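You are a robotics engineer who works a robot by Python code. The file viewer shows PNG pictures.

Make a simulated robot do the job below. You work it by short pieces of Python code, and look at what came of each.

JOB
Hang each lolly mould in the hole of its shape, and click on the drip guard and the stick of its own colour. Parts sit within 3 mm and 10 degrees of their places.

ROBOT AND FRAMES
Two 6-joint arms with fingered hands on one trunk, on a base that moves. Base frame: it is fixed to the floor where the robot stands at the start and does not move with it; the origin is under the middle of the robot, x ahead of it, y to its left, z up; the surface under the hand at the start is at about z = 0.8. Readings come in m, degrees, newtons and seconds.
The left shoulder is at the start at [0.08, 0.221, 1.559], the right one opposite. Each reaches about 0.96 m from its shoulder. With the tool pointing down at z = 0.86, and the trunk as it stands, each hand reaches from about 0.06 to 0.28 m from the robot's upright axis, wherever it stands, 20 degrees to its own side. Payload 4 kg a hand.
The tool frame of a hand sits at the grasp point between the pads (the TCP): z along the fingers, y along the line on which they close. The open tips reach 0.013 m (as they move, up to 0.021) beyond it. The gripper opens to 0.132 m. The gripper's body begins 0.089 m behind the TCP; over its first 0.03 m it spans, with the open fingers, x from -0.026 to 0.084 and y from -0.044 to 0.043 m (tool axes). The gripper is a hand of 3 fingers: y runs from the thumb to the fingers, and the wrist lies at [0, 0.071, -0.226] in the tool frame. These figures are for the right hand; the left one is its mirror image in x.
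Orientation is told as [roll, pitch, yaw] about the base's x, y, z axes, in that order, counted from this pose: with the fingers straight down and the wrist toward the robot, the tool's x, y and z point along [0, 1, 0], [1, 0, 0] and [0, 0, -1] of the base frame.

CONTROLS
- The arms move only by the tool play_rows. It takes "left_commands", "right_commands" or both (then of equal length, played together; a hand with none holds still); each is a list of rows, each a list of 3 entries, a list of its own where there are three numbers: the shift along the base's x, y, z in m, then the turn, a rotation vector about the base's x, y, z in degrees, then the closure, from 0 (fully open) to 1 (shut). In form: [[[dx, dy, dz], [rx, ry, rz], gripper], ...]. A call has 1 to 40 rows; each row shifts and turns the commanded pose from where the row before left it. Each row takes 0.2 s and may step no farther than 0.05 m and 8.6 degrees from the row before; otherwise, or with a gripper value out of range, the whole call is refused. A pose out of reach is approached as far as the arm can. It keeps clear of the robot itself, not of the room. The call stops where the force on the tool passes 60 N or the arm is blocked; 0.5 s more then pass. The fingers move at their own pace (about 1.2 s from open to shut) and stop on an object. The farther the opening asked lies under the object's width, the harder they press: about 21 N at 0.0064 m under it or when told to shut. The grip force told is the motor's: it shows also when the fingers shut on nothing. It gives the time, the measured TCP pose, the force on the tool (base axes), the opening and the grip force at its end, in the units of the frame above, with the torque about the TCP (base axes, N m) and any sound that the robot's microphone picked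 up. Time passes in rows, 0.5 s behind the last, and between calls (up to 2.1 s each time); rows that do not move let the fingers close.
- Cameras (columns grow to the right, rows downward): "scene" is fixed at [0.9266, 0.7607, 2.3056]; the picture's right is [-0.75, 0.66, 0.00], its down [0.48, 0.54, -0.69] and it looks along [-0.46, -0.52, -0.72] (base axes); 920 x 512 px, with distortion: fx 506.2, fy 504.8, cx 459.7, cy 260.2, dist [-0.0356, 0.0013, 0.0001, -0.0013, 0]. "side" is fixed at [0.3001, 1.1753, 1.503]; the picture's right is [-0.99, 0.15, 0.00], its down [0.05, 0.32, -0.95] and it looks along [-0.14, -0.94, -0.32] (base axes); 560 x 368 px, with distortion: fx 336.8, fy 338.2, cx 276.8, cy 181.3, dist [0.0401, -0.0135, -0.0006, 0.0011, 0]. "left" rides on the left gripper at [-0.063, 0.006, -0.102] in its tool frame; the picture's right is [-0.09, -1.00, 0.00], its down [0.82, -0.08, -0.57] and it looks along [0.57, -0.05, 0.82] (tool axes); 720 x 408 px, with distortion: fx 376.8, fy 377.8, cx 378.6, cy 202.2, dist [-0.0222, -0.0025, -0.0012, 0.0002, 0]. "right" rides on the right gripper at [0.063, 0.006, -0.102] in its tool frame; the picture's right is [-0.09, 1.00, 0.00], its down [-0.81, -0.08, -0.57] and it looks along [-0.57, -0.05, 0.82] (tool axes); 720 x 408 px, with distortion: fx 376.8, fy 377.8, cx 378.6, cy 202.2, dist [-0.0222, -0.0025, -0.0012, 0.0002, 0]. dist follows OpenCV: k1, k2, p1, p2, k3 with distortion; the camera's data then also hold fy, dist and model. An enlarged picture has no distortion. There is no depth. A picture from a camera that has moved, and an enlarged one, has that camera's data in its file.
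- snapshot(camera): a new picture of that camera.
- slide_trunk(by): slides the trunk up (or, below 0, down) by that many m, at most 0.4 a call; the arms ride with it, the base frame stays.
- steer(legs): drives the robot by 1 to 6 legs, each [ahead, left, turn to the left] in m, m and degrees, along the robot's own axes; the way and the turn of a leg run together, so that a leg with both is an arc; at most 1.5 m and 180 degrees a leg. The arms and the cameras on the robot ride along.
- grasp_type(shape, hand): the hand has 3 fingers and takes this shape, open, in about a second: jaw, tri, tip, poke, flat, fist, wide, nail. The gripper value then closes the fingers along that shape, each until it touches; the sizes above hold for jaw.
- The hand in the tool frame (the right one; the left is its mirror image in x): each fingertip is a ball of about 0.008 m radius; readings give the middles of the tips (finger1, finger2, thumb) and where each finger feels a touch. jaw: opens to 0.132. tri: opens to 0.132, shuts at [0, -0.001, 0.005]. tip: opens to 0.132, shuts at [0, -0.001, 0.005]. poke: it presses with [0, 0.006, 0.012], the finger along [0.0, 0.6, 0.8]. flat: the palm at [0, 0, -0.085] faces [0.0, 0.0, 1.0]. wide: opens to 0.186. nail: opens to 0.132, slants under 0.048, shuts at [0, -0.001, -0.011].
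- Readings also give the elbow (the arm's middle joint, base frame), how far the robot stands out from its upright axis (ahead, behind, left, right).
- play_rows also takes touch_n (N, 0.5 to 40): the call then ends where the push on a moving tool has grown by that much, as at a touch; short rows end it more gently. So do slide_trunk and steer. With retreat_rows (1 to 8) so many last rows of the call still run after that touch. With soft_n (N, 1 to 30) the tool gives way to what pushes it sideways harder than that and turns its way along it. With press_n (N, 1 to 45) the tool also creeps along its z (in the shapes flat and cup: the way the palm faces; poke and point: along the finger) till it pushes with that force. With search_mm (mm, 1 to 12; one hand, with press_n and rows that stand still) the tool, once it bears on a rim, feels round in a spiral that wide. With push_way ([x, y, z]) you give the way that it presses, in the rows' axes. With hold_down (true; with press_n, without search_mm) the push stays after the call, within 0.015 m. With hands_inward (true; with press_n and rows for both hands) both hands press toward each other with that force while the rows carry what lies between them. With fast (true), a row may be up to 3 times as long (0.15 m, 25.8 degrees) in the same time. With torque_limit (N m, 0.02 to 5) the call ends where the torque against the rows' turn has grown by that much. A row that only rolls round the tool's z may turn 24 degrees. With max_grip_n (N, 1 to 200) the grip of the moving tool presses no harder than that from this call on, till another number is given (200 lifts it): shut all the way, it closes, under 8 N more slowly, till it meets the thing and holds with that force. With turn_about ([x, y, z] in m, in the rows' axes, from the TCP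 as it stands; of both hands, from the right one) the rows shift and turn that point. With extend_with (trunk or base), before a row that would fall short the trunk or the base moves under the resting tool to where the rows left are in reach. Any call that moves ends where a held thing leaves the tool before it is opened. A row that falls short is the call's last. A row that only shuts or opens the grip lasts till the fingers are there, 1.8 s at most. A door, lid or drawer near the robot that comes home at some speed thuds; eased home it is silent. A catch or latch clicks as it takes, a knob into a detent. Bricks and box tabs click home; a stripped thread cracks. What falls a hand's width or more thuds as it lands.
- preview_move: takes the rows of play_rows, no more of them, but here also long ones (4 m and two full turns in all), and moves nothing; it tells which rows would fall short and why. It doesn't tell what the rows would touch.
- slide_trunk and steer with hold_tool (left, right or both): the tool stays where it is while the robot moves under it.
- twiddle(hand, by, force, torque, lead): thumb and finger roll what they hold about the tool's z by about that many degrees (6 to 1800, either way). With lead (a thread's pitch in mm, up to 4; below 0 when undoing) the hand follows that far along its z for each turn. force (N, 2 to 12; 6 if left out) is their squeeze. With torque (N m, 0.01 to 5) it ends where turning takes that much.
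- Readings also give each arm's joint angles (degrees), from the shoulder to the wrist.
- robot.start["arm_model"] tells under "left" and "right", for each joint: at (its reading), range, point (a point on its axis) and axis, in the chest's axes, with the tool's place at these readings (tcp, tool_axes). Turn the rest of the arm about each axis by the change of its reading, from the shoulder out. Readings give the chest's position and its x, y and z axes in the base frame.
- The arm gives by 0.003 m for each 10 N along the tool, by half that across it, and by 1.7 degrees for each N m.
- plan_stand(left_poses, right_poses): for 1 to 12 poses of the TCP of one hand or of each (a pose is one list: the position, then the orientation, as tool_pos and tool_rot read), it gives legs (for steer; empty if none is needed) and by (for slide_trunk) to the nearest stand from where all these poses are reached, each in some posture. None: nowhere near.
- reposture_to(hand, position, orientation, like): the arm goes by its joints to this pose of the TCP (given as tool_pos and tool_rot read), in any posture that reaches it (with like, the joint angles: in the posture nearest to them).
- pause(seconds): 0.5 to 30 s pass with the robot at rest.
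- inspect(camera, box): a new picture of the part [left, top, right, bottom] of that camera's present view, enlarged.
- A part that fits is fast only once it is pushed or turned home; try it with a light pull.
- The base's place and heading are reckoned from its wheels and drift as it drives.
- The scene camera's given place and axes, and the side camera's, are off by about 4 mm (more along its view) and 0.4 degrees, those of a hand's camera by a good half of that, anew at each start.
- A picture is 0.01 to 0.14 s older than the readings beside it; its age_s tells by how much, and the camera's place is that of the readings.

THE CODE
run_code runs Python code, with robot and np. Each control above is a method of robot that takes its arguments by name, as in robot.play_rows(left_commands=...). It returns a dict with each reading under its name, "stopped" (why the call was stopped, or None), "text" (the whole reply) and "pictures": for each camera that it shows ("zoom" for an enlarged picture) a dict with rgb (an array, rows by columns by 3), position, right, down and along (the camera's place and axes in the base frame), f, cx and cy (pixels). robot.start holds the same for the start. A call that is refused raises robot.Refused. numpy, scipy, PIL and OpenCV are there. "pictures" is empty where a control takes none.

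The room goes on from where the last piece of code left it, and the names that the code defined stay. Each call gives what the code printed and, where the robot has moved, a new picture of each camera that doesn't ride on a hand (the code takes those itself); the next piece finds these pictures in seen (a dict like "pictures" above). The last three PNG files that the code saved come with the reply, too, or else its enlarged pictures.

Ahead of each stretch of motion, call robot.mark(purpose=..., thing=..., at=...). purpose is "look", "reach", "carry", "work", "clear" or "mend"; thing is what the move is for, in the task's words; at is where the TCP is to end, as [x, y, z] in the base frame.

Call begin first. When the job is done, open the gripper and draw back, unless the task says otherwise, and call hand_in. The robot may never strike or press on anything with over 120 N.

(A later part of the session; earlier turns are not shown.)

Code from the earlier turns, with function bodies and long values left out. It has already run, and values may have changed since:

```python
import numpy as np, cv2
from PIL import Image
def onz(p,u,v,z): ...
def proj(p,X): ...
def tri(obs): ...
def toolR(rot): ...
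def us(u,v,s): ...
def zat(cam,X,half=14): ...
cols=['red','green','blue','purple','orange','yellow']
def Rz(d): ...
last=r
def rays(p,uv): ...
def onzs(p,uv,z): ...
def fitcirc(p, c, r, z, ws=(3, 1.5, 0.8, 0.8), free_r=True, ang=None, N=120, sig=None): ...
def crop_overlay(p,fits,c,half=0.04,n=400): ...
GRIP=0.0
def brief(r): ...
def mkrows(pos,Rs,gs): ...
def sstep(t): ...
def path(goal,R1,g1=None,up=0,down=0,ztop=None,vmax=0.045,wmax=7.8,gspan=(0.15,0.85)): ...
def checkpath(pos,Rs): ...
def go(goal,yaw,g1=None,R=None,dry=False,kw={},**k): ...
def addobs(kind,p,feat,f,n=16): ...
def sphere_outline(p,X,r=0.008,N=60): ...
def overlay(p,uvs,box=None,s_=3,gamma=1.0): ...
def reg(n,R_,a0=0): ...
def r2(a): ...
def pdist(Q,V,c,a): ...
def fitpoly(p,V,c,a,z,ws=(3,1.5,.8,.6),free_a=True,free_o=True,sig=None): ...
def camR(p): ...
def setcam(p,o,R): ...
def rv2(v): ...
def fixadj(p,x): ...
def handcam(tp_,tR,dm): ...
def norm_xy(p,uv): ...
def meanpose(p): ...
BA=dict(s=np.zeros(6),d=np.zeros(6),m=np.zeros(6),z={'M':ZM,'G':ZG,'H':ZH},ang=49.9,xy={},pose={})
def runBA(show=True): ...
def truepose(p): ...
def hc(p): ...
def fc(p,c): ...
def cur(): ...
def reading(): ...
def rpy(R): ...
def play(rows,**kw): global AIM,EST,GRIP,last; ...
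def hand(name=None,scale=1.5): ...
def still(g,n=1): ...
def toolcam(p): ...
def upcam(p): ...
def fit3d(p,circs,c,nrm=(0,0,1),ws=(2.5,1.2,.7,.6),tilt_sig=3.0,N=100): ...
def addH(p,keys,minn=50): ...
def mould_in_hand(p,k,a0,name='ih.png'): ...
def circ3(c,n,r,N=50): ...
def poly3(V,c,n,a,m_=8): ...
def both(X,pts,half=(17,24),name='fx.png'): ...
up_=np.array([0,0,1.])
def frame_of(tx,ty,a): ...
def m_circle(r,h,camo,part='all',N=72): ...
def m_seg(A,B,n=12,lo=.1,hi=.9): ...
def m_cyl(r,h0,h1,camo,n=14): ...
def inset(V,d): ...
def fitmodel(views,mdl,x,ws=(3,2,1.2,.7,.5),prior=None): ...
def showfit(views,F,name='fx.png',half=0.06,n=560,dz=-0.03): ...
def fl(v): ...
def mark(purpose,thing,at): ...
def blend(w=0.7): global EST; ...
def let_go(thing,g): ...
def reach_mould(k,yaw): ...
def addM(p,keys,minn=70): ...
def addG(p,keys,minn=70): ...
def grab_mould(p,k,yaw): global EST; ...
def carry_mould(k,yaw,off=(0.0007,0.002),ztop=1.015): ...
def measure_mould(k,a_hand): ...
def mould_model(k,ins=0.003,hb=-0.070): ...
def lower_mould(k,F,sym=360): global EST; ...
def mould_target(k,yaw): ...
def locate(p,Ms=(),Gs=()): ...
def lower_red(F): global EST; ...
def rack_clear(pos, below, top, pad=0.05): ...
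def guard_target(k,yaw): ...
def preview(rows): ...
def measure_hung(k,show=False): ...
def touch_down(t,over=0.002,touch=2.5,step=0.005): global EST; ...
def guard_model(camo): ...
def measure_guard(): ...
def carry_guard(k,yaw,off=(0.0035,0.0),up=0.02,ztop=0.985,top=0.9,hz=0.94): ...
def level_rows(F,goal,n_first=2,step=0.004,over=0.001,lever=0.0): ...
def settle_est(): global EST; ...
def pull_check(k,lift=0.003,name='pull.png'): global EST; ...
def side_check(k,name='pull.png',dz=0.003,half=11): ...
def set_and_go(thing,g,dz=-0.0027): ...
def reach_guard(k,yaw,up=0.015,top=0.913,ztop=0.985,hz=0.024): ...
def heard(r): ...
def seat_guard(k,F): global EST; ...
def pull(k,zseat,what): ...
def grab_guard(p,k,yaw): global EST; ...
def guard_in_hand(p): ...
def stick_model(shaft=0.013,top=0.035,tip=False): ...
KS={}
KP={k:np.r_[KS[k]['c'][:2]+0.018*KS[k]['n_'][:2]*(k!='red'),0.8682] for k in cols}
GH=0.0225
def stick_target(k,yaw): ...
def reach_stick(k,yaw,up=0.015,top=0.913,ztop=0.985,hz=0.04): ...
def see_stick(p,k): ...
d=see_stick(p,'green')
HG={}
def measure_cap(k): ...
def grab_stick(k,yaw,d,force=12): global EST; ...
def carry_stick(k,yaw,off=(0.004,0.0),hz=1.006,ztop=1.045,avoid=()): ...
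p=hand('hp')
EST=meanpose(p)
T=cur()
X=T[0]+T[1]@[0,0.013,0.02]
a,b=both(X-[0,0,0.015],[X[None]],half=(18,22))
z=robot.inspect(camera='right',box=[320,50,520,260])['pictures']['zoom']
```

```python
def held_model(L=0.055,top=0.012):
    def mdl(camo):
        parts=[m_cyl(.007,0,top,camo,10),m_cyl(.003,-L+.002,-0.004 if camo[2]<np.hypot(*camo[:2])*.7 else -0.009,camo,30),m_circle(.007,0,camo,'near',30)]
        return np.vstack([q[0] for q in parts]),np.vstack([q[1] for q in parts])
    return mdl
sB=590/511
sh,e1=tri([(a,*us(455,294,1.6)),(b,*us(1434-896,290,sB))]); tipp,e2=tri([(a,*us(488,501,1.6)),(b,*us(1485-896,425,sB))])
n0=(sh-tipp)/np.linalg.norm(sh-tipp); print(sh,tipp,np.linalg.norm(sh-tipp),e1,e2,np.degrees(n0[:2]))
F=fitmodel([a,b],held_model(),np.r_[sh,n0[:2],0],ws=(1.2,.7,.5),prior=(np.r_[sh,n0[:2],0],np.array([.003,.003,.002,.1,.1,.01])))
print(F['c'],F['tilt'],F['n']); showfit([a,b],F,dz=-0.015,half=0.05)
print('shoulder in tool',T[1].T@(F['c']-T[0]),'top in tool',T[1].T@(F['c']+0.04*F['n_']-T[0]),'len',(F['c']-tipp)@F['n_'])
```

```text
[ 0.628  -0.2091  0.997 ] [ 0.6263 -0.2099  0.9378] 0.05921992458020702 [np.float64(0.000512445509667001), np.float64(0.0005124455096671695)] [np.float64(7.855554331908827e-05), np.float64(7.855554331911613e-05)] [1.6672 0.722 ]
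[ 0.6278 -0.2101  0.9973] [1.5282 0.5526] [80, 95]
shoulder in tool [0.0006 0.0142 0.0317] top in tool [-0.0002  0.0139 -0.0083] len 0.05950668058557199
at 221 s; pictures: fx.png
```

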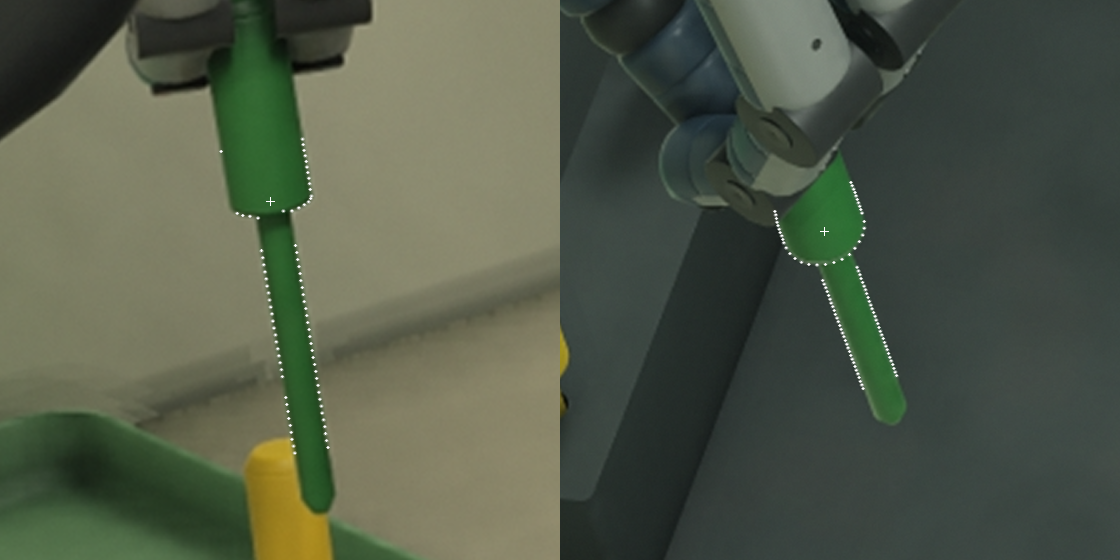

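```python
T=cur(); sh_t=T[1].T@(F['c']-T[0]); ax_t=T[1].T@F['n_']
R1=toolR([0,0,43]); R1=rv2(np.cross(R1@ax_t,[0,0,1]))@R1
goal=np.r_[KP['green'][:2],0.853+0.012+0.0595]-R1@sh_t
mark("mend","green stick back into its holder, to grip it anew",np.r_[KP['green']]-R1@sh_t)
pos,Rs,gs=path(goal,R1,None,down=0.03,ztop=1.035,vmax=0.028,wmax=6); rows=mkrows(pos,Rs,gs)+still(1.0,1)
tips=np.array([q+R_@(sh_t-0.0595*ax_t) for q,R_ in zip(pos,Rs)]); print(np.round(tips,3)); print(checkpath(pos,Rs),preview(rows))
for k in('orange','purple','yellow'):
    dd=np.linalg.norm(tips[:,:2]-KP[k][:2],axis=1); print(k,dd.min(),tips[dd.argmin(),2])
```

```text
[[ 0.623 -0.216  0.939]
 [ 0.614 -0.233  0.94 ]
 [ 0.601 -0.255  0.94 ]
 [ 0.589 -0.277  0.94 ]
 [ 0.576 -0.3    0.939]
 [ 0.564 -0.323  0.938]
 [ 0.551 -0.345  0.936]
 [ 0.539 -0.368  0.934]
 [ 0.526 -0.392  0.931]
 [ 0.514 -0.415  0.927]
 [ 0.501 -0.438  0.921]
 [ 0.489 -0.461  0.911]
 [ 0.483 -0.472  0.892]
 [ 0.483 -0.472  0.879]
 [ 0.483 -0.472  0.868]
 [ 0.483 -0.472  0.865]]
(np.float64(25.8), np.float64(72.1), array([ 56.,  18.,   0.,  72., -40., -83., -97.])) every row is in reach
orange 0.027661074012941624 0.9265944613462072
purple 0.05258331993050899 0.9362746827111492
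yellow 0.07851062617201514 0.9401048376744165
at 221 s; pictures: scene, side
```

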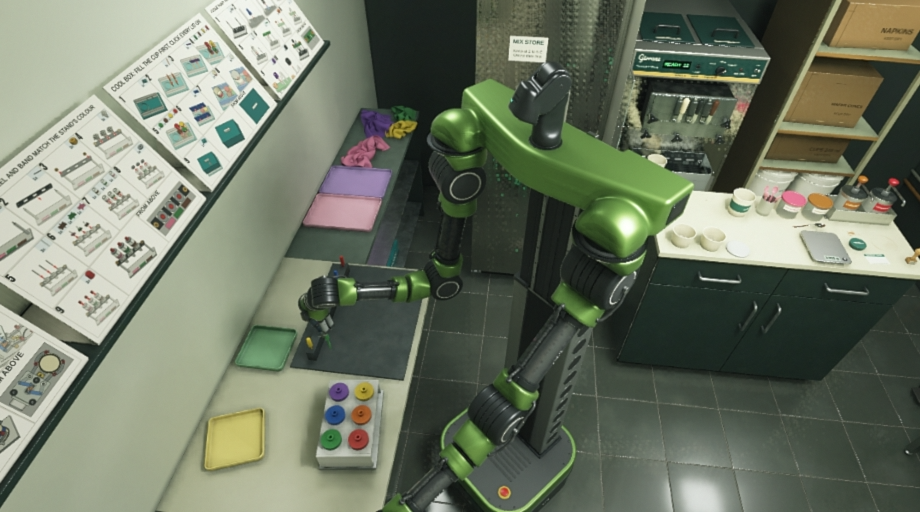

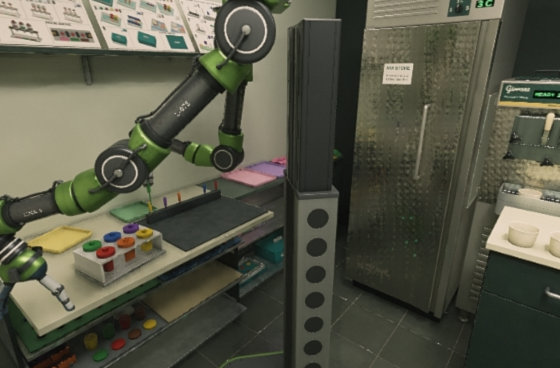

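```python
play(rows)
if last['stopped'] is None: blend()
def measure_stick(sh_t,ax_t,half=(16,20),spread=0.003,name='fx.png'):
    T=cur(); c=T[0]+T[1]@sh_t; n=T[1]@ax_t
    vs=[fc(zat('side',c-[0,0,.03],half[0]),'d'),fc(zat('scene',c-[0,0,.03],half[1]),'s')]
    x0=np.r_[c,n[:2],0]; pr=(x0,np.array([.005,.005,.003,.1,.1,.01]))
    starts=[x0+[dx,dy,0,0,0,0] for dx in(-spread,0,spread) for dy in(-spread,0,spread)]+[x0+[0,0,0,tx,ty,0] for tx,ty in((.05,0),(-.05,0),(0,.05),(0,-.05))]
    F=max([fitmodel(vs,held_model(0.057,0.008),x,ws=(2.5,1.5,.8,.5),prior=pr) for x in starts],key=lambda F:sum(F['n']))
    F['tip']=F['c']-0.0595*F['n_']
    print('shoulder',F['c'],'tip',F['tip'],'tilt',np.round(F['tilt'],2),F['n'],'in tool',np.round(T[1].T@(F['c']-T[0])*1000,1)); showfit(vs,F,name,dz=-0.03,half=0.052); return F,vs
p=hand('hp'); F,vs=measure_stick(sh_t,ax_t); print(KP['green'])
```

```text
t 224.4 stop None pos [0.4737, -0.4852, 0.956] rot [-1.0, 0.5, 42.9] F [-0.2, -0.4, 0.0] w 0.002 grip 11.8 trunk [-0.811, 0.029]
   > right_touch: [[0.0057, 0.0126, -0.0028], [-0.0071, 0.0122, -0.0018], -]
   > right joints allow a turn about the tool's z of: [70.0, -60.0]
   reading - aim (mm): [ 0.9 -3.4 -0.3]
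shoulder [ 0.4842 -0.4747  0.9246] tip [ 0.4841 -0.4753  0.8651] tilt [0.07 0.65] [82, 91] in tool [-1.  13.9 31.5]
[ 0.483  -0.4722  0.8682]
at 224 s; pictures: scene, side, hp.png, fx.png
```

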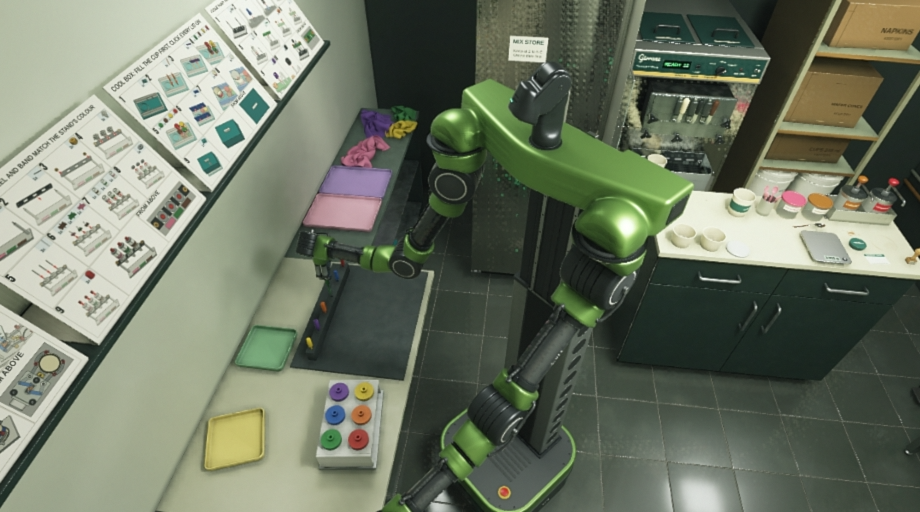

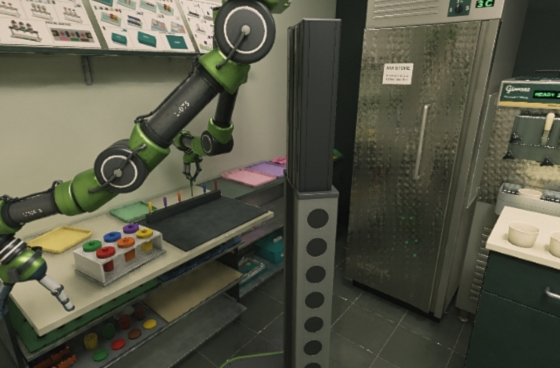

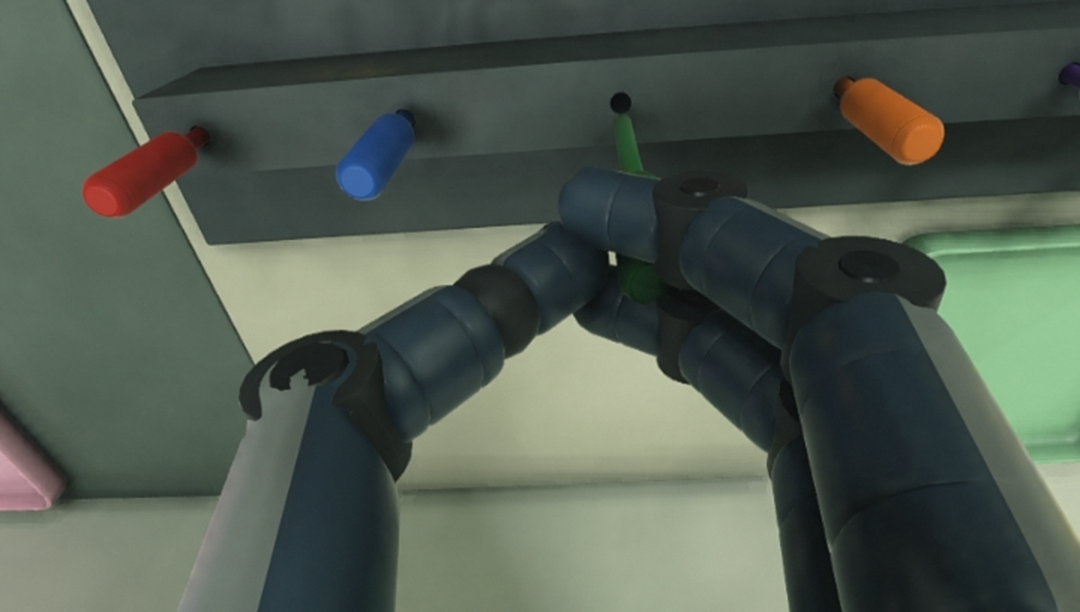

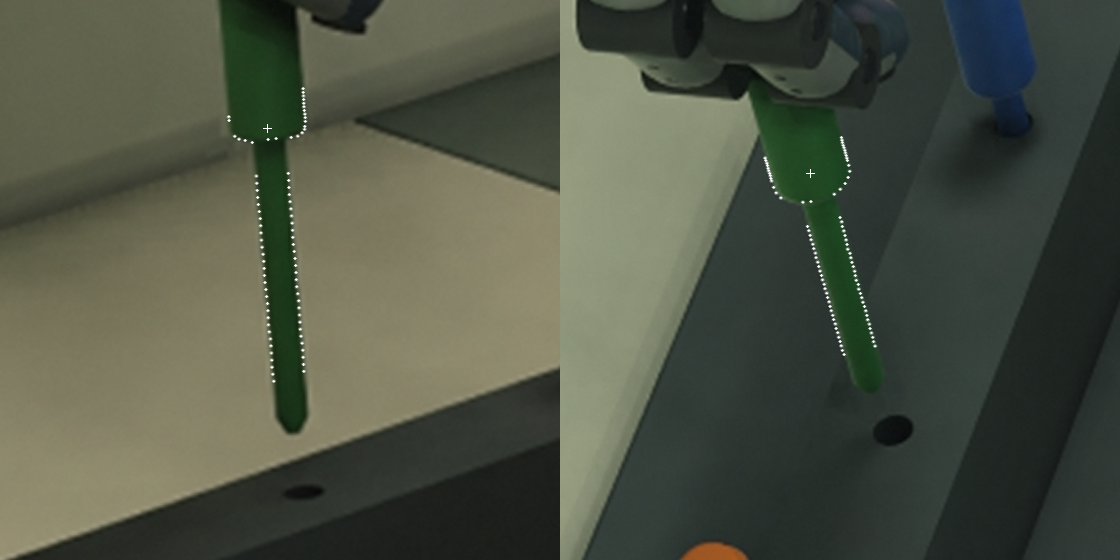

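```python
h=setcam(p,*handcam(*cur(),BA['m']))
hf=[fitcirc(q,KP['green'],0.0038,0.853,ws=(1.2,.8,.5),N=40) for q in vs]; print([(f_['c'],f_['r'],f_['n']) for f_ in hf])
fh=fitcirc(h,onz(h,*us(620.5,103,1.5),0.853),0.0038,0.853,ws=(1,.8,.6),N=40); print('hand: hole',fh['c'],fh['r'])
def shifted(h,d): return setcam(h,h['position']+d,camR(h))
h2=shifted(h,np.r_[hf[1]['c'][:2]-fh['c'][:2],0])
def shaft_pts(F,cam):
    R=frame_of(*F['x'][3:]); Pm,_=m_cyl(.003,-.056,-.02,R.T@(cam['position']-F['c']),10); e=np.vstack([m_circle(.003,-.056,np.zeros(3),N=14)[0],m_circle(.0015,-.0595,np.zeros(3),N=8)[0]])
    return F['c']+np.vstack([Pm,e])@R.T
Image.fromarray(overlay(h2,[proj(h2,shaft_pts(F,h2)),fh['uv']],[385,50,450,125],9)).save('o1.png')
```

```text
[(array([ 0.4831, -0.4725,  0.853 ]), np.float64(0.0034772593003668736), 40), (array([ 0.4833, -0.4719,  0.853 ]), np.float64(0.003660372539214497), 40)]
hand: hole [ 0.4833 -0.4713  0.853 ] 0.003673298527614382
at 224 s; pictures: o1.png
```

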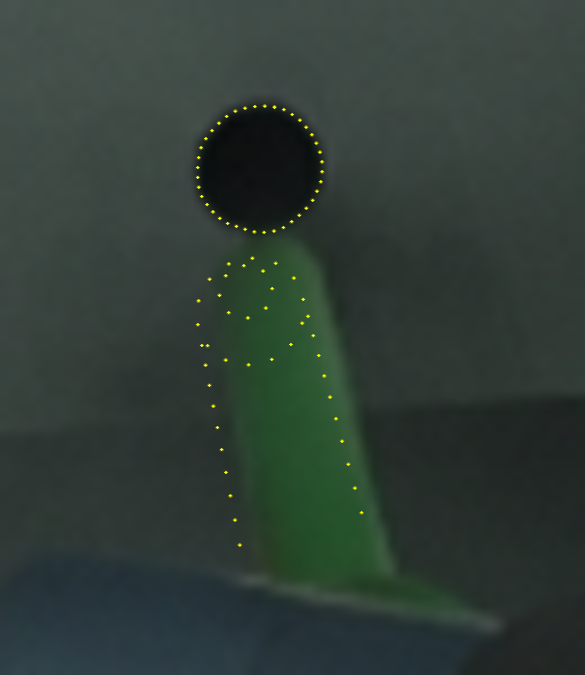

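```python
def held_model3(camo):
    el=camo[2]/np.hypot(*camo[:2])
    if np.linalg.norm(camo)<0.4:   # hand camera: the lower shaft and the end of its full width
        parts=[m_cyl(.003,-.055,-.028,camo,14),m_circle(.003,-.056,camo,'near',20)]
    else:
        parts=[m_cyl(.007,0,.008,camo,8),m_cyl(.003,-.054,-0.004 if el<.7 else -0.009,camo,26),m_circle(.007,0,camo,'near',30)]
    return np.vstack([q[0] for q in parts]),np.vstack([q[1] for q in parts])
def refine3(F,vs,h2):
    x0=F['x']; pr=(x0,np.array([.005,.005,.003,.1,.1,.01]))
    F3=max([fitmodel(vs+[h2],held_model3,x0+[0,dy,0,0,ty,0],ws=(1.5,1,.6,.5),prior=pr) for dy in(-.0015,0,.0015) for ty in(-.025,0,.025)],key=lambda F:F['n'][0]+F['n'][1]+2*F['n'][2])
    F3['tip']=F3['c']-0.0595*F3['n_']; print('3 views: shoulder',F3['c'],'tip',F3['tip'],'tilt',np.round(F3['tilt'],2),F3['n']); return F3
F3=refine3(F,vs,h2)
Image.fromarray(overlay(h2,[proj(h2,shaft_pts(F3,h2)),fh['uv']],[385,50,450,125],7)).save('o1.png')
```

```text
3 views: shoulder [ 0.484  -0.4751  0.9242] tip [ 0.4846 -0.4737  0.8647] tilt [-0.56 -1.36] [60, 80, 35]
at 224 s; pictures: o1.png
```

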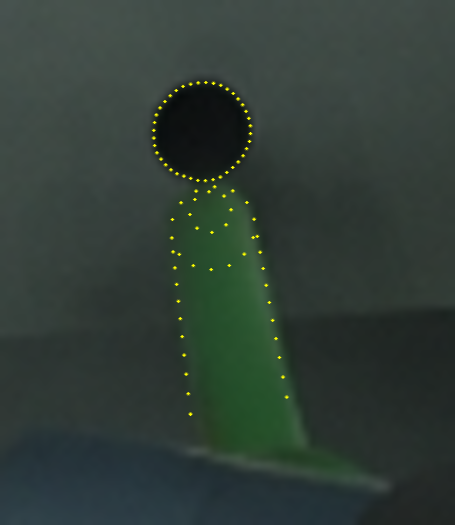

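```python
d=np.array([-0.0013,0.0016,0.8682-0.9244]); n=12
rows=[[fl([d[0]*w,d[1]*w,d[2]/n]),[0,0,0],1.0] for w in [.7,.3]+[0]*(n-2)]
play(rows,touch_n=3); settle_est()
a,b=both(KP['green']+[0,0,0.015],[circ3(KP['green'],up_,0.007,16)],half=(14,20))
```

```text
t 227.4 stop None pos [0.471, -0.4813, 0.9002] rot [-1.0, 0.5, 42.9] F [0.5, 0.9, 0.1] w 0.0018 grip 12.2 trunk [-0.811, 0.029]
   > right_touch: [[0.0065, 0.0122, -0.0034], [-0.0074, 0.0124, -0.0029], -]
   > right joints allow a turn about the tool's z of: [80.0, -60.0]
   reading - aim (mm): [-0.8 -0.1  0.2]
at 227 s; pictures: scene, side, fx.png
```

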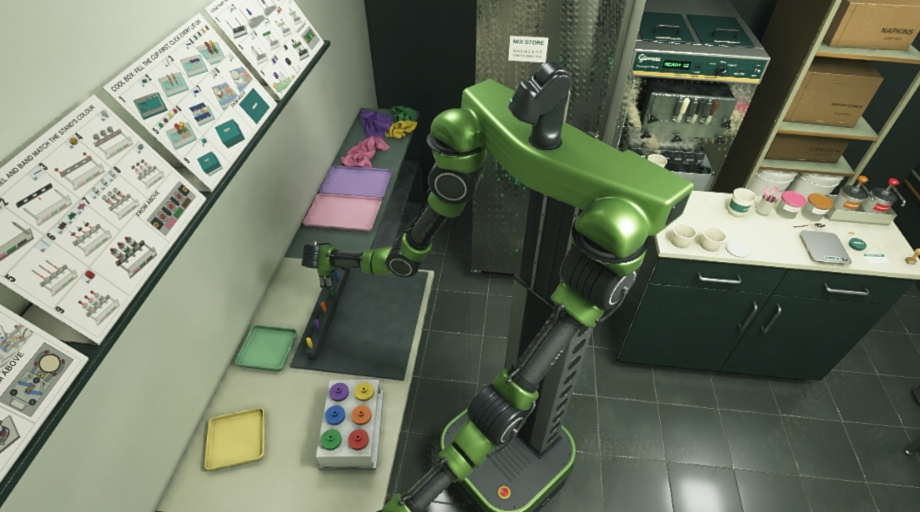

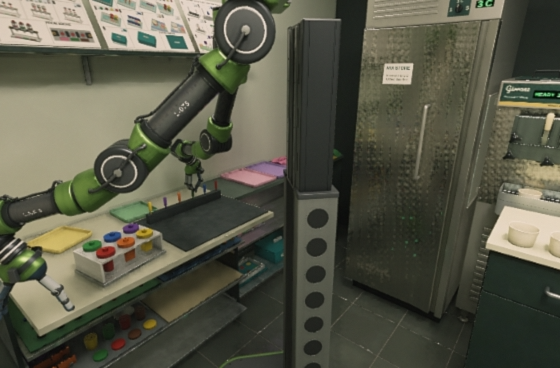

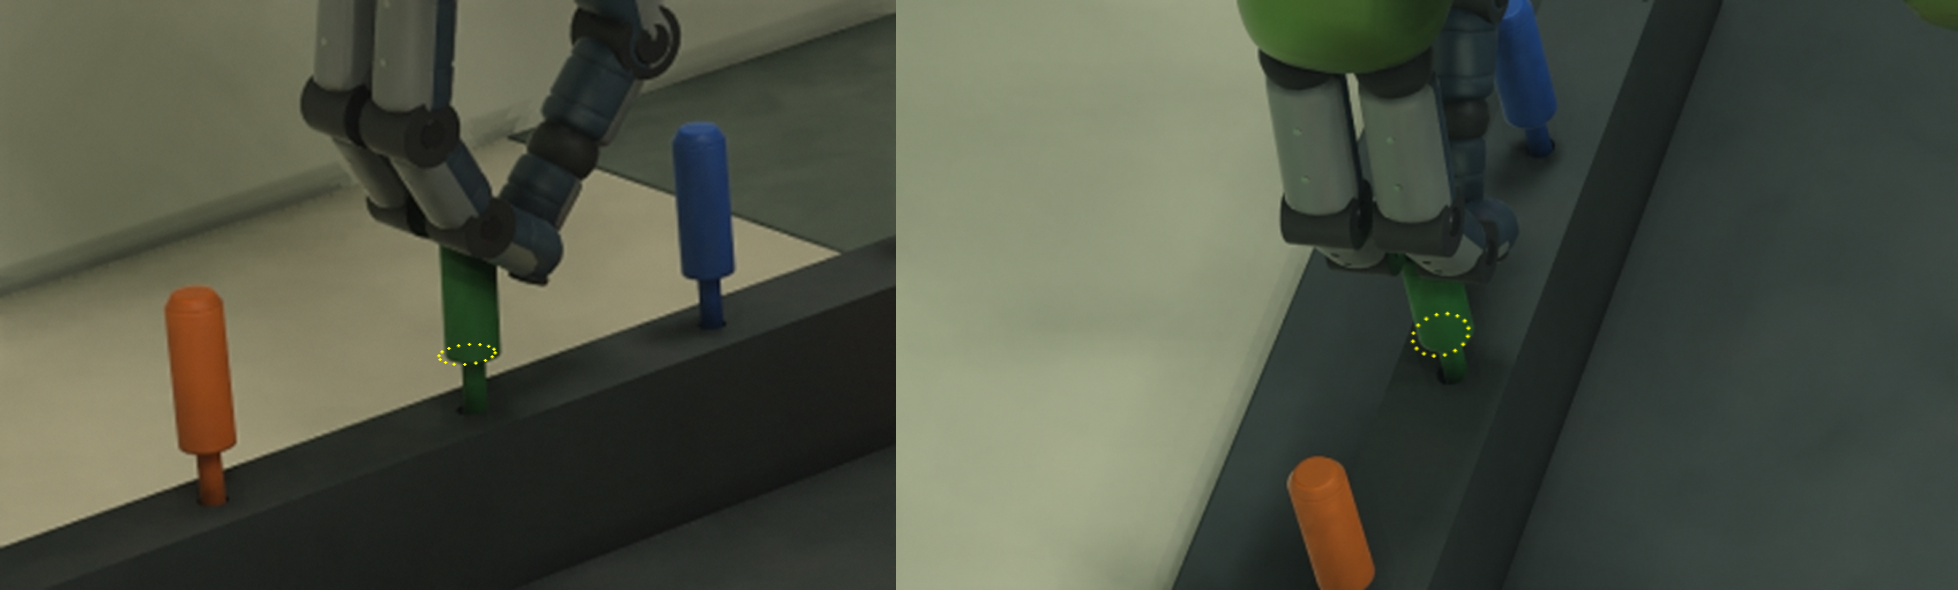

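```python
play([[[0,0,0],[0,0,0],g_] for g_ in(0.93,0.86,0.79,0.71)]); blend(); print(last['right_fingertips'])
a,b=both(KP['green']+[0,0,0.015],[circ3(KP[k],up_,0.007,16) for k in('green','blue','orange')],half=(16,22))
p=hand('hp')
```

```text
t 229.8 stop None pos [0.4691, -0.4842, 0.8998] rot [-1.1, 0.9, 42.8] F [-0.8, -1.7, 1.0] w 0.0405 grip 0.0 trunk [-0.811, 0.029]
   > right_mean force: [-2.07, -2.09, 0.94]
   > right_touch: [[0.0065, 0.0374, -0.0033], [-0.0073, 0.036, 0.0019], [-0.0009, -0.0396, -0.0043]]
   > right joints allow a turn about the tool's z of: [80.0, -60.0]
   reading - aim (mm): [-2.4 -3.  -0.4]
[[0.0118, 0.0295, 0.0049], [-0.0122, 0.0292, 0.0048], [0.0008, -0.0254, 0.0028]]
at 230 s; pictures: scene, side, fx.png, hp.png
```

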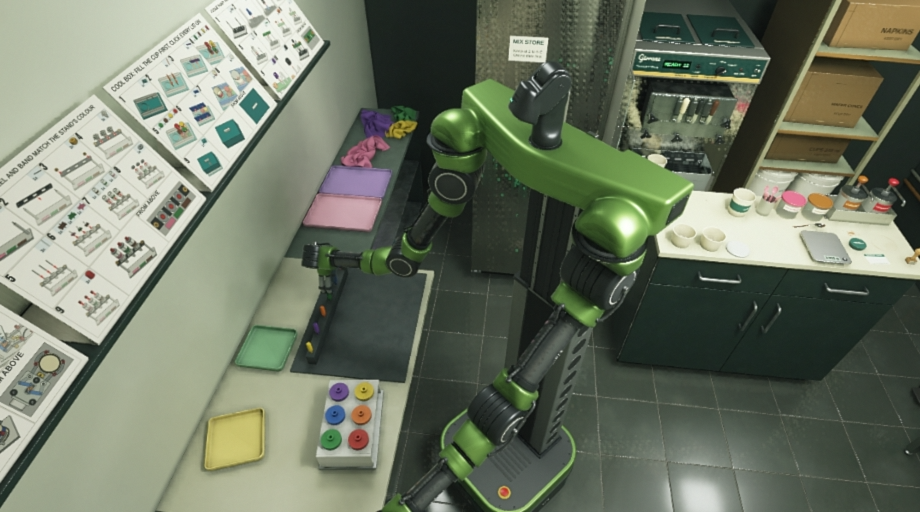

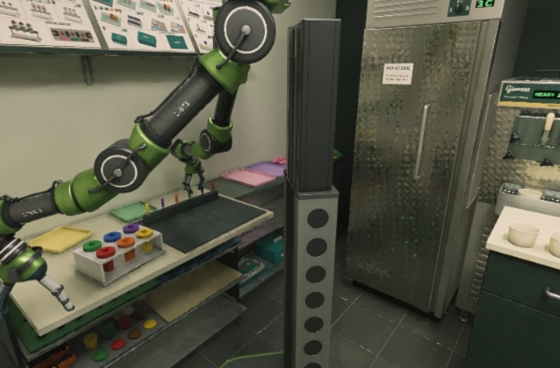

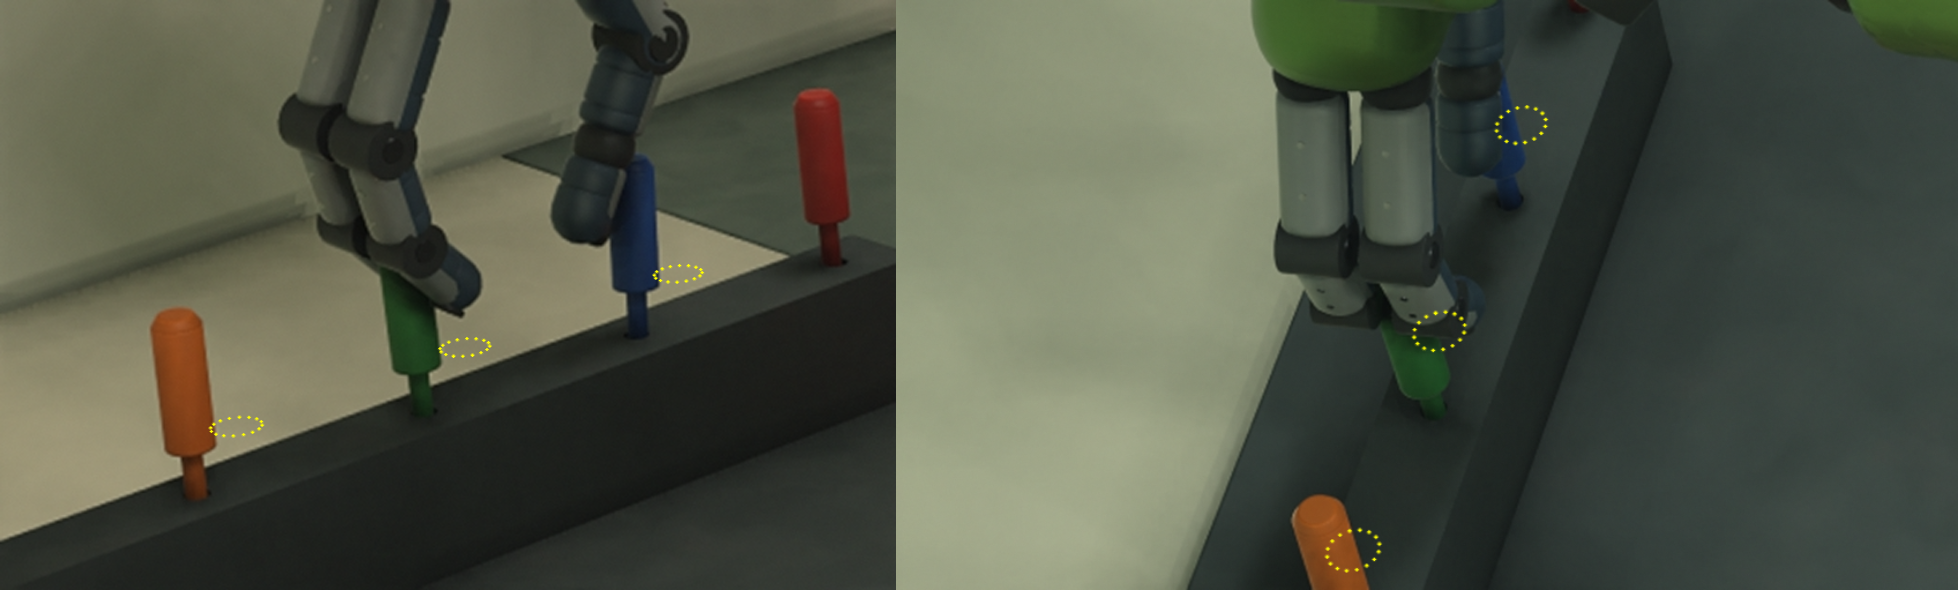

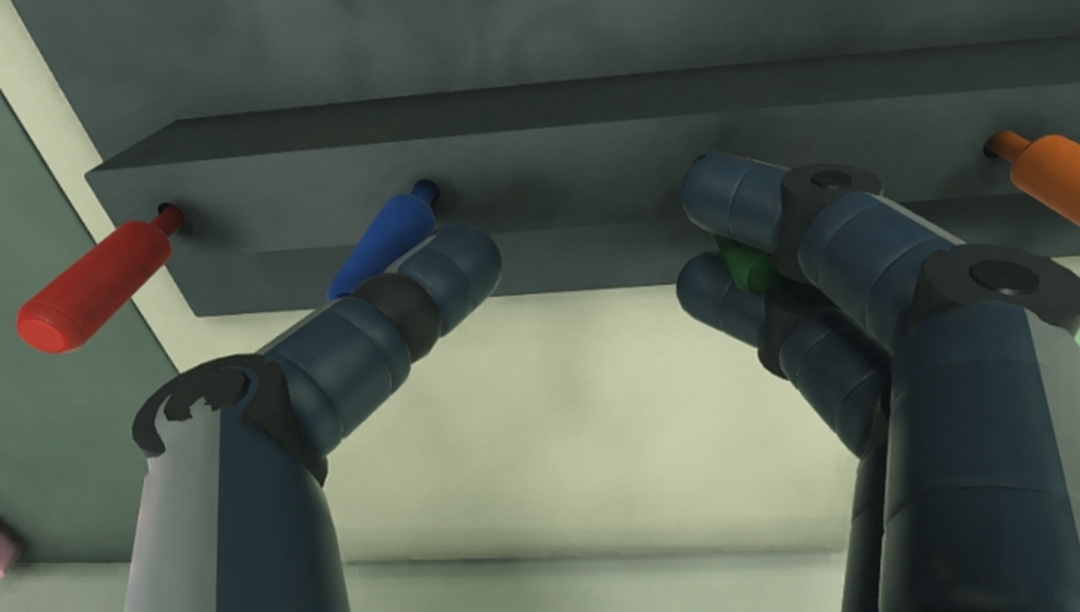

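```python
play([[[0,0,0],[0,0,0],g_] for g_ in(0.66,0.61)]); blend(); print(last['right_fingertips'],last['right_wrist_torque'])
a,b=both(KP['green']+[0,0,0.015],[circ3(KP[k],up_,0.007,16) for k in('green','blue','orange')],half=(16,22))
p=hand('hp')
```

```text
t 233.3 stop None pos [0.4698, -0.4814, 0.899] rot [-1.2, 1.3, 42.5] F [4.6, 2.5, 1.5] w 0.0498 grip 0.1 trunk [-0.811, 0.029]
   > right_mean force: [2.07, 0.8, 1.61]
   > right_touch: [[0.0075, 0.0343, 0.0042], [-0.0071, 0.0338, 0.0072], [-0.0005, -0.0449, -0.0041]]
   > right joints allow a turn about the tool's z of: [80.0, -60.0]
   reading - aim (mm): [-1.   0.7 -1.1]
[[0.0123, 0.033, 0.0046], [-0.0114, 0.034, 0.005], [-0.0001, -0.0311, 0.0041]] [-0.43, 0.3, -0.21]
at 234 s; pictures: scene, side, fx.png, hp.png
```

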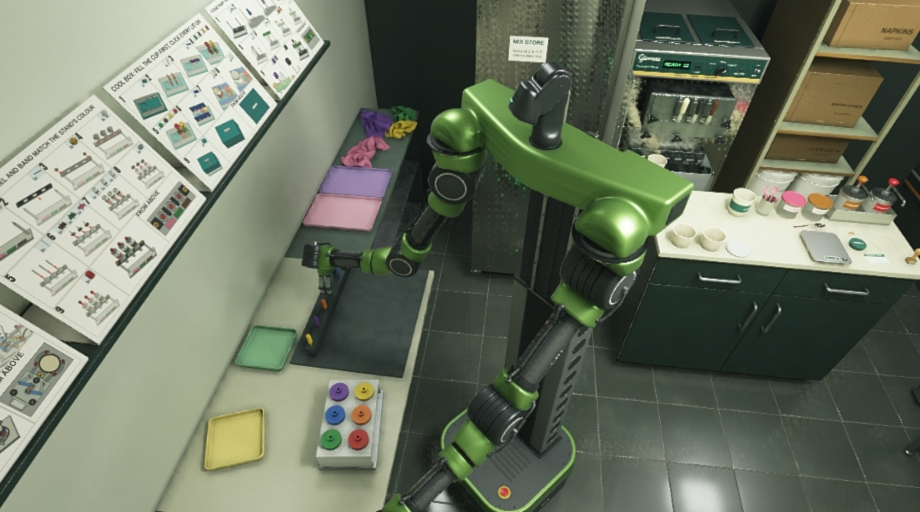

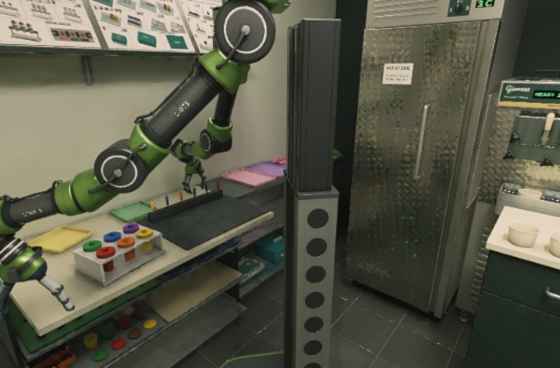

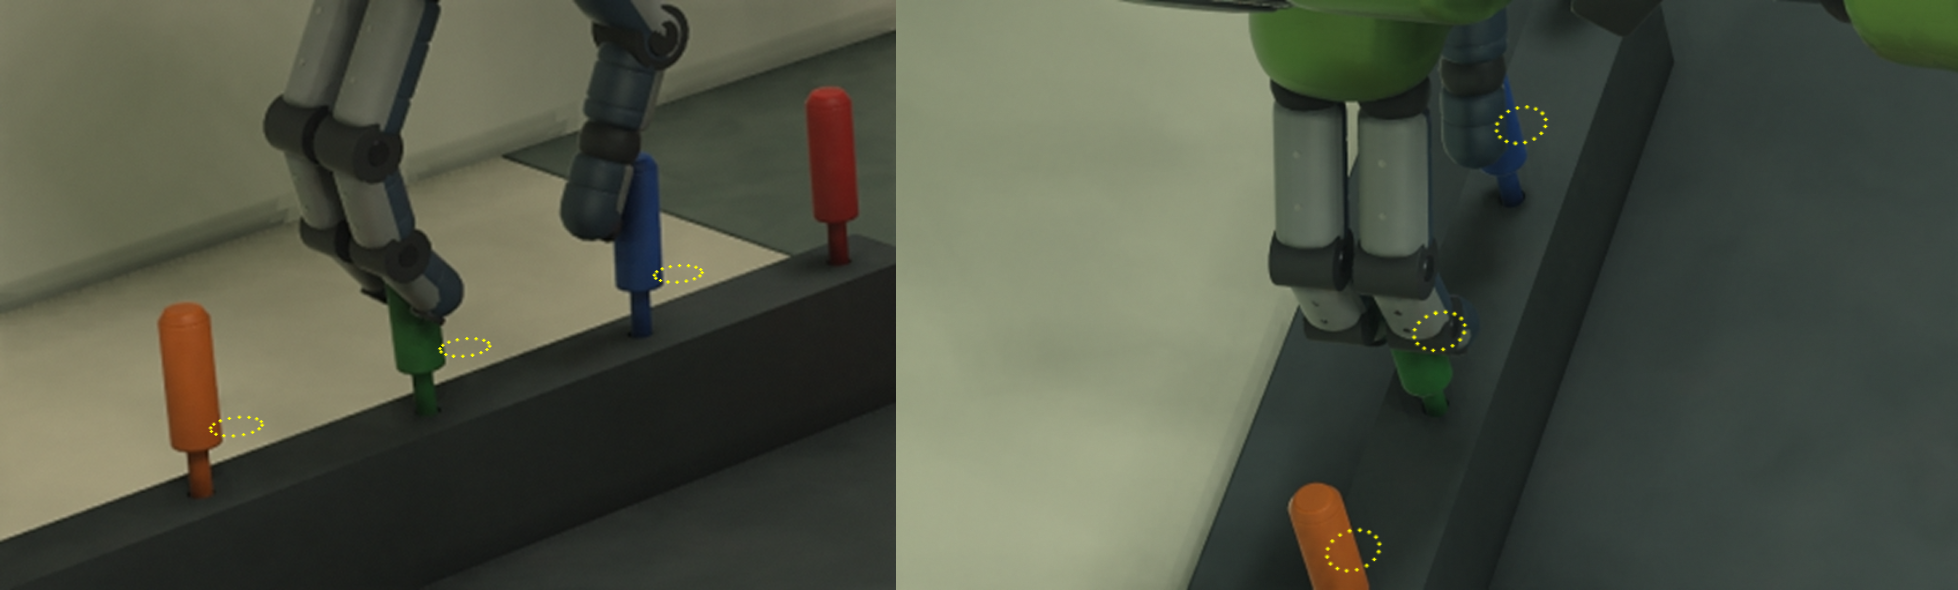

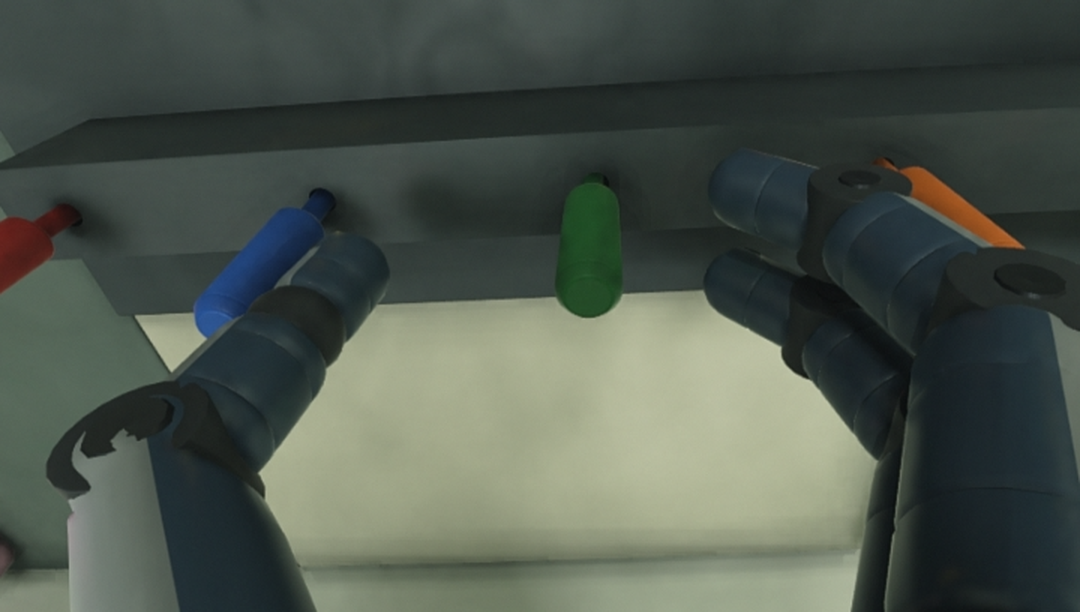

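```python
last=robot.pause(seconds=0.5); brief(last); print(last['right_fingertips'],last['right_wrist_torque'])
a,b=both(KP['green']+[0,0,0.015],[circ3(KP[k],up_,0.007,16) for k in('green','blue','orange','red','purple')],half=(20,28))
p=hand('hp')
```

```text
t 235.0 stop None pos [0.4703, -0.4834, 0.8991] rot [-1.0, 0.4, 42.9] F [0.0, 0.0, -1.0] w 0.0524 grip 0.2 trunk [-0.811, 0.029]
   > right_mean force: [-0.06, 0.04, -0.17]
[[0.0118, 0.0339, 0.0048], [-0.0115, 0.0344, 0.0049], [0.0001, -0.0352, 0.0035]] [0.01, 0.02, 0.01]
at 235 s; pictures: scene, side, fx.png, hp.png
```

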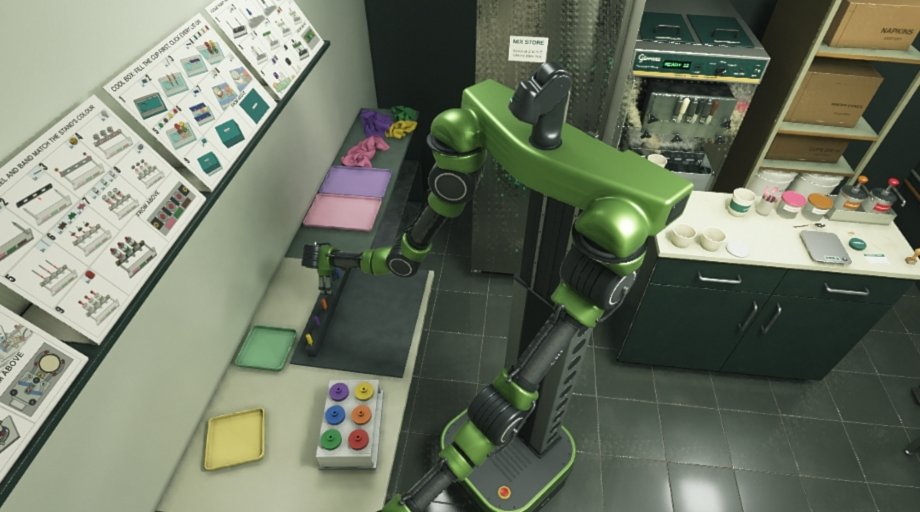

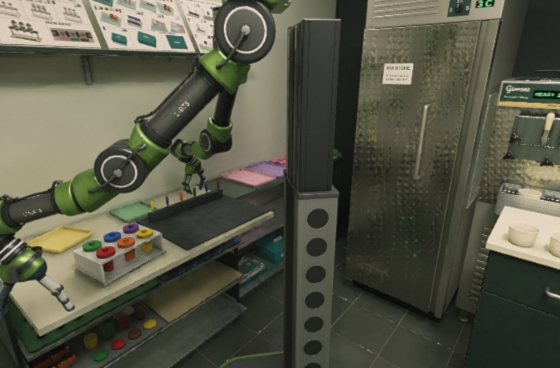

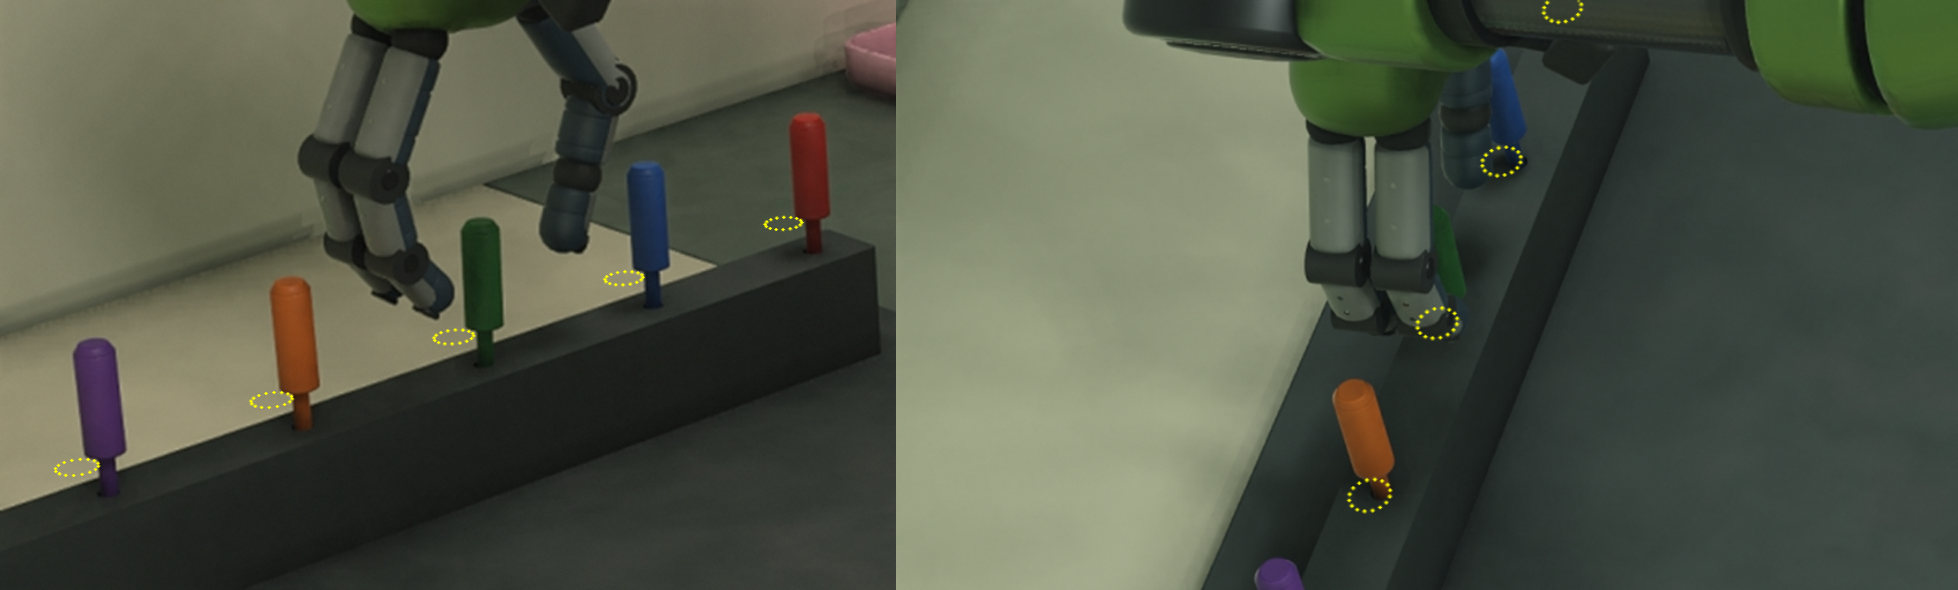

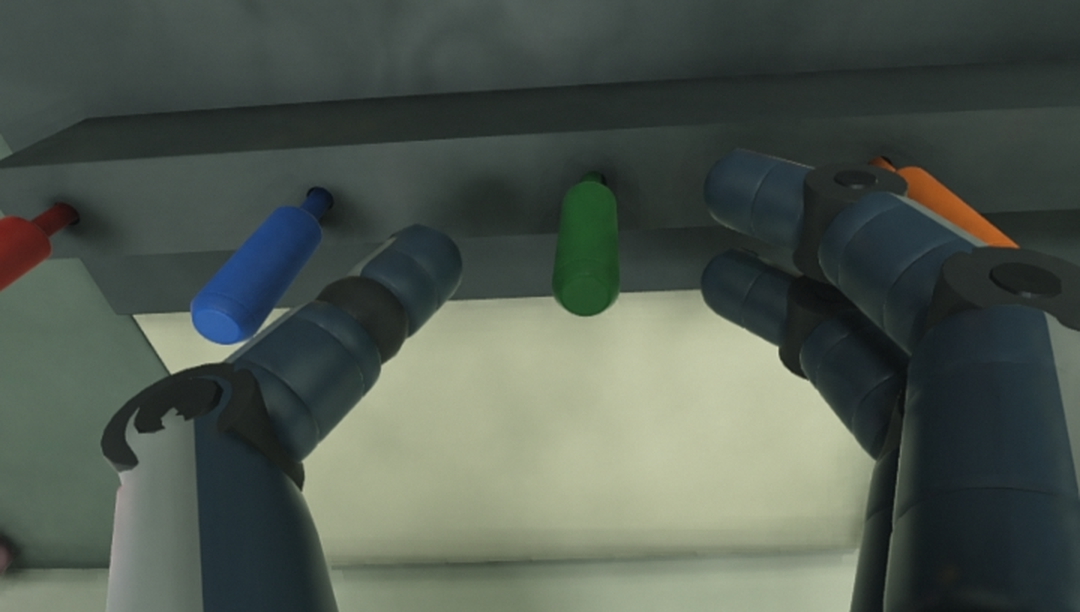

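```python
EST=meanpose(p)
def measure_standing(k,guess,show=False):
    vs=[fc(zat('side',guess+[0,0,.012],12),'d'),fc(zat('scene',guess+[0,0,.015],16),'s')]; x=np.r_[guess,0,0,0]
    F_=max([fitmodel(vs,stick_model(),x+[dx,dy,0,0,0,0],ws=(2.5,1.5,.7,.5),prior=(x,np.array([.008,.008,.0005,.03,.03,.01]))) for dx in(-.003,0,.003) for dy in(-.003,0,.003)],key=lambda F:sum(F['n']))
    print(k,F_['c'],np.round(F_['tilt'],1),F_['n'],'moved',np.round((F_['c']-KS[k]['c'])*1000,1)); return F_,vs
K2={}
for k in cols: K2[k],_=measure_standing(k,KP[k]+[-0.010,-0.008,0])
mark("mend","green stick, grip anew with three fingertips",[0.473,-0.481,0.891])
play([[[0,0,0.012],[0,0,0],GRIP],[[0,0,0.016],[0,0,0],GRIP],[[0,0,0.007],[0,0,0],GRIP]]); blend(); keep=cur()
last=robot.grasp_type(shape='tri',hand='right'); GRIP=0.0; brief(last); print(last['right_fingertips'],last['right_shape'])
```

```text
red [ 0.3566 -0.5886  0.8672] [-1.   2.3] [41, 13] moved [-10.4 -12.8  -1. ]
green [ 0.473  -0.4833  0.8684] [-2.6  3.8] [57, 33] moved [-10.  -11.1   0.1]
blue [ 0.4156 -0.5353  0.8684] [ 0.2 -2.2] [49, 49] moved [ -9.4 -11.3   0. ]
purple [ 0.5916 -0.3799  0.8683] [-0.  -0.3] [67, 68] moved [ -7.5 -12.1   0.1]
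orange [ 0.5328 -0.4309  0.8683] [ 0.  -0.3] [66, 65] moved [ -8.3 -11.   -0. ]
yellow [ 0.6506 -0.3289  0.8685] [0.2 0.4] [65, 66] moved [ -6.4 -12.9   0.4]
t 236.1 stop None pos [0.4708, -0.4821, 0.9324] rot [-1.0, 0.4, 42.9] F [-0.5, 0.9, 0.1] w 0.0521 grip 0.0 trunk [-0.811, 0.029]
   > right joints allow a turn about the tool's z of: [280.0, -60.0]
   reading - aim (mm): [ 1.3  0.7 -1.4]
t 237.0 stop None pos [0.4708, -0.4822, 0.9327] rot [-1.0, 0.4, 42.9] F [0.0, -0.2, -0.1] w 0.1302 grip 0.1 trunk [-0.811, 0.029]
[[0.0122, 0.0729, 0.0055], [-0.0115, 0.072, 0.0062], [-0.0004, -0.0743, 0.0052]] tri
at 237 s; pictures: scene, side, 372_zoom.png, 373_zoom.png, 374_zoom.png
```

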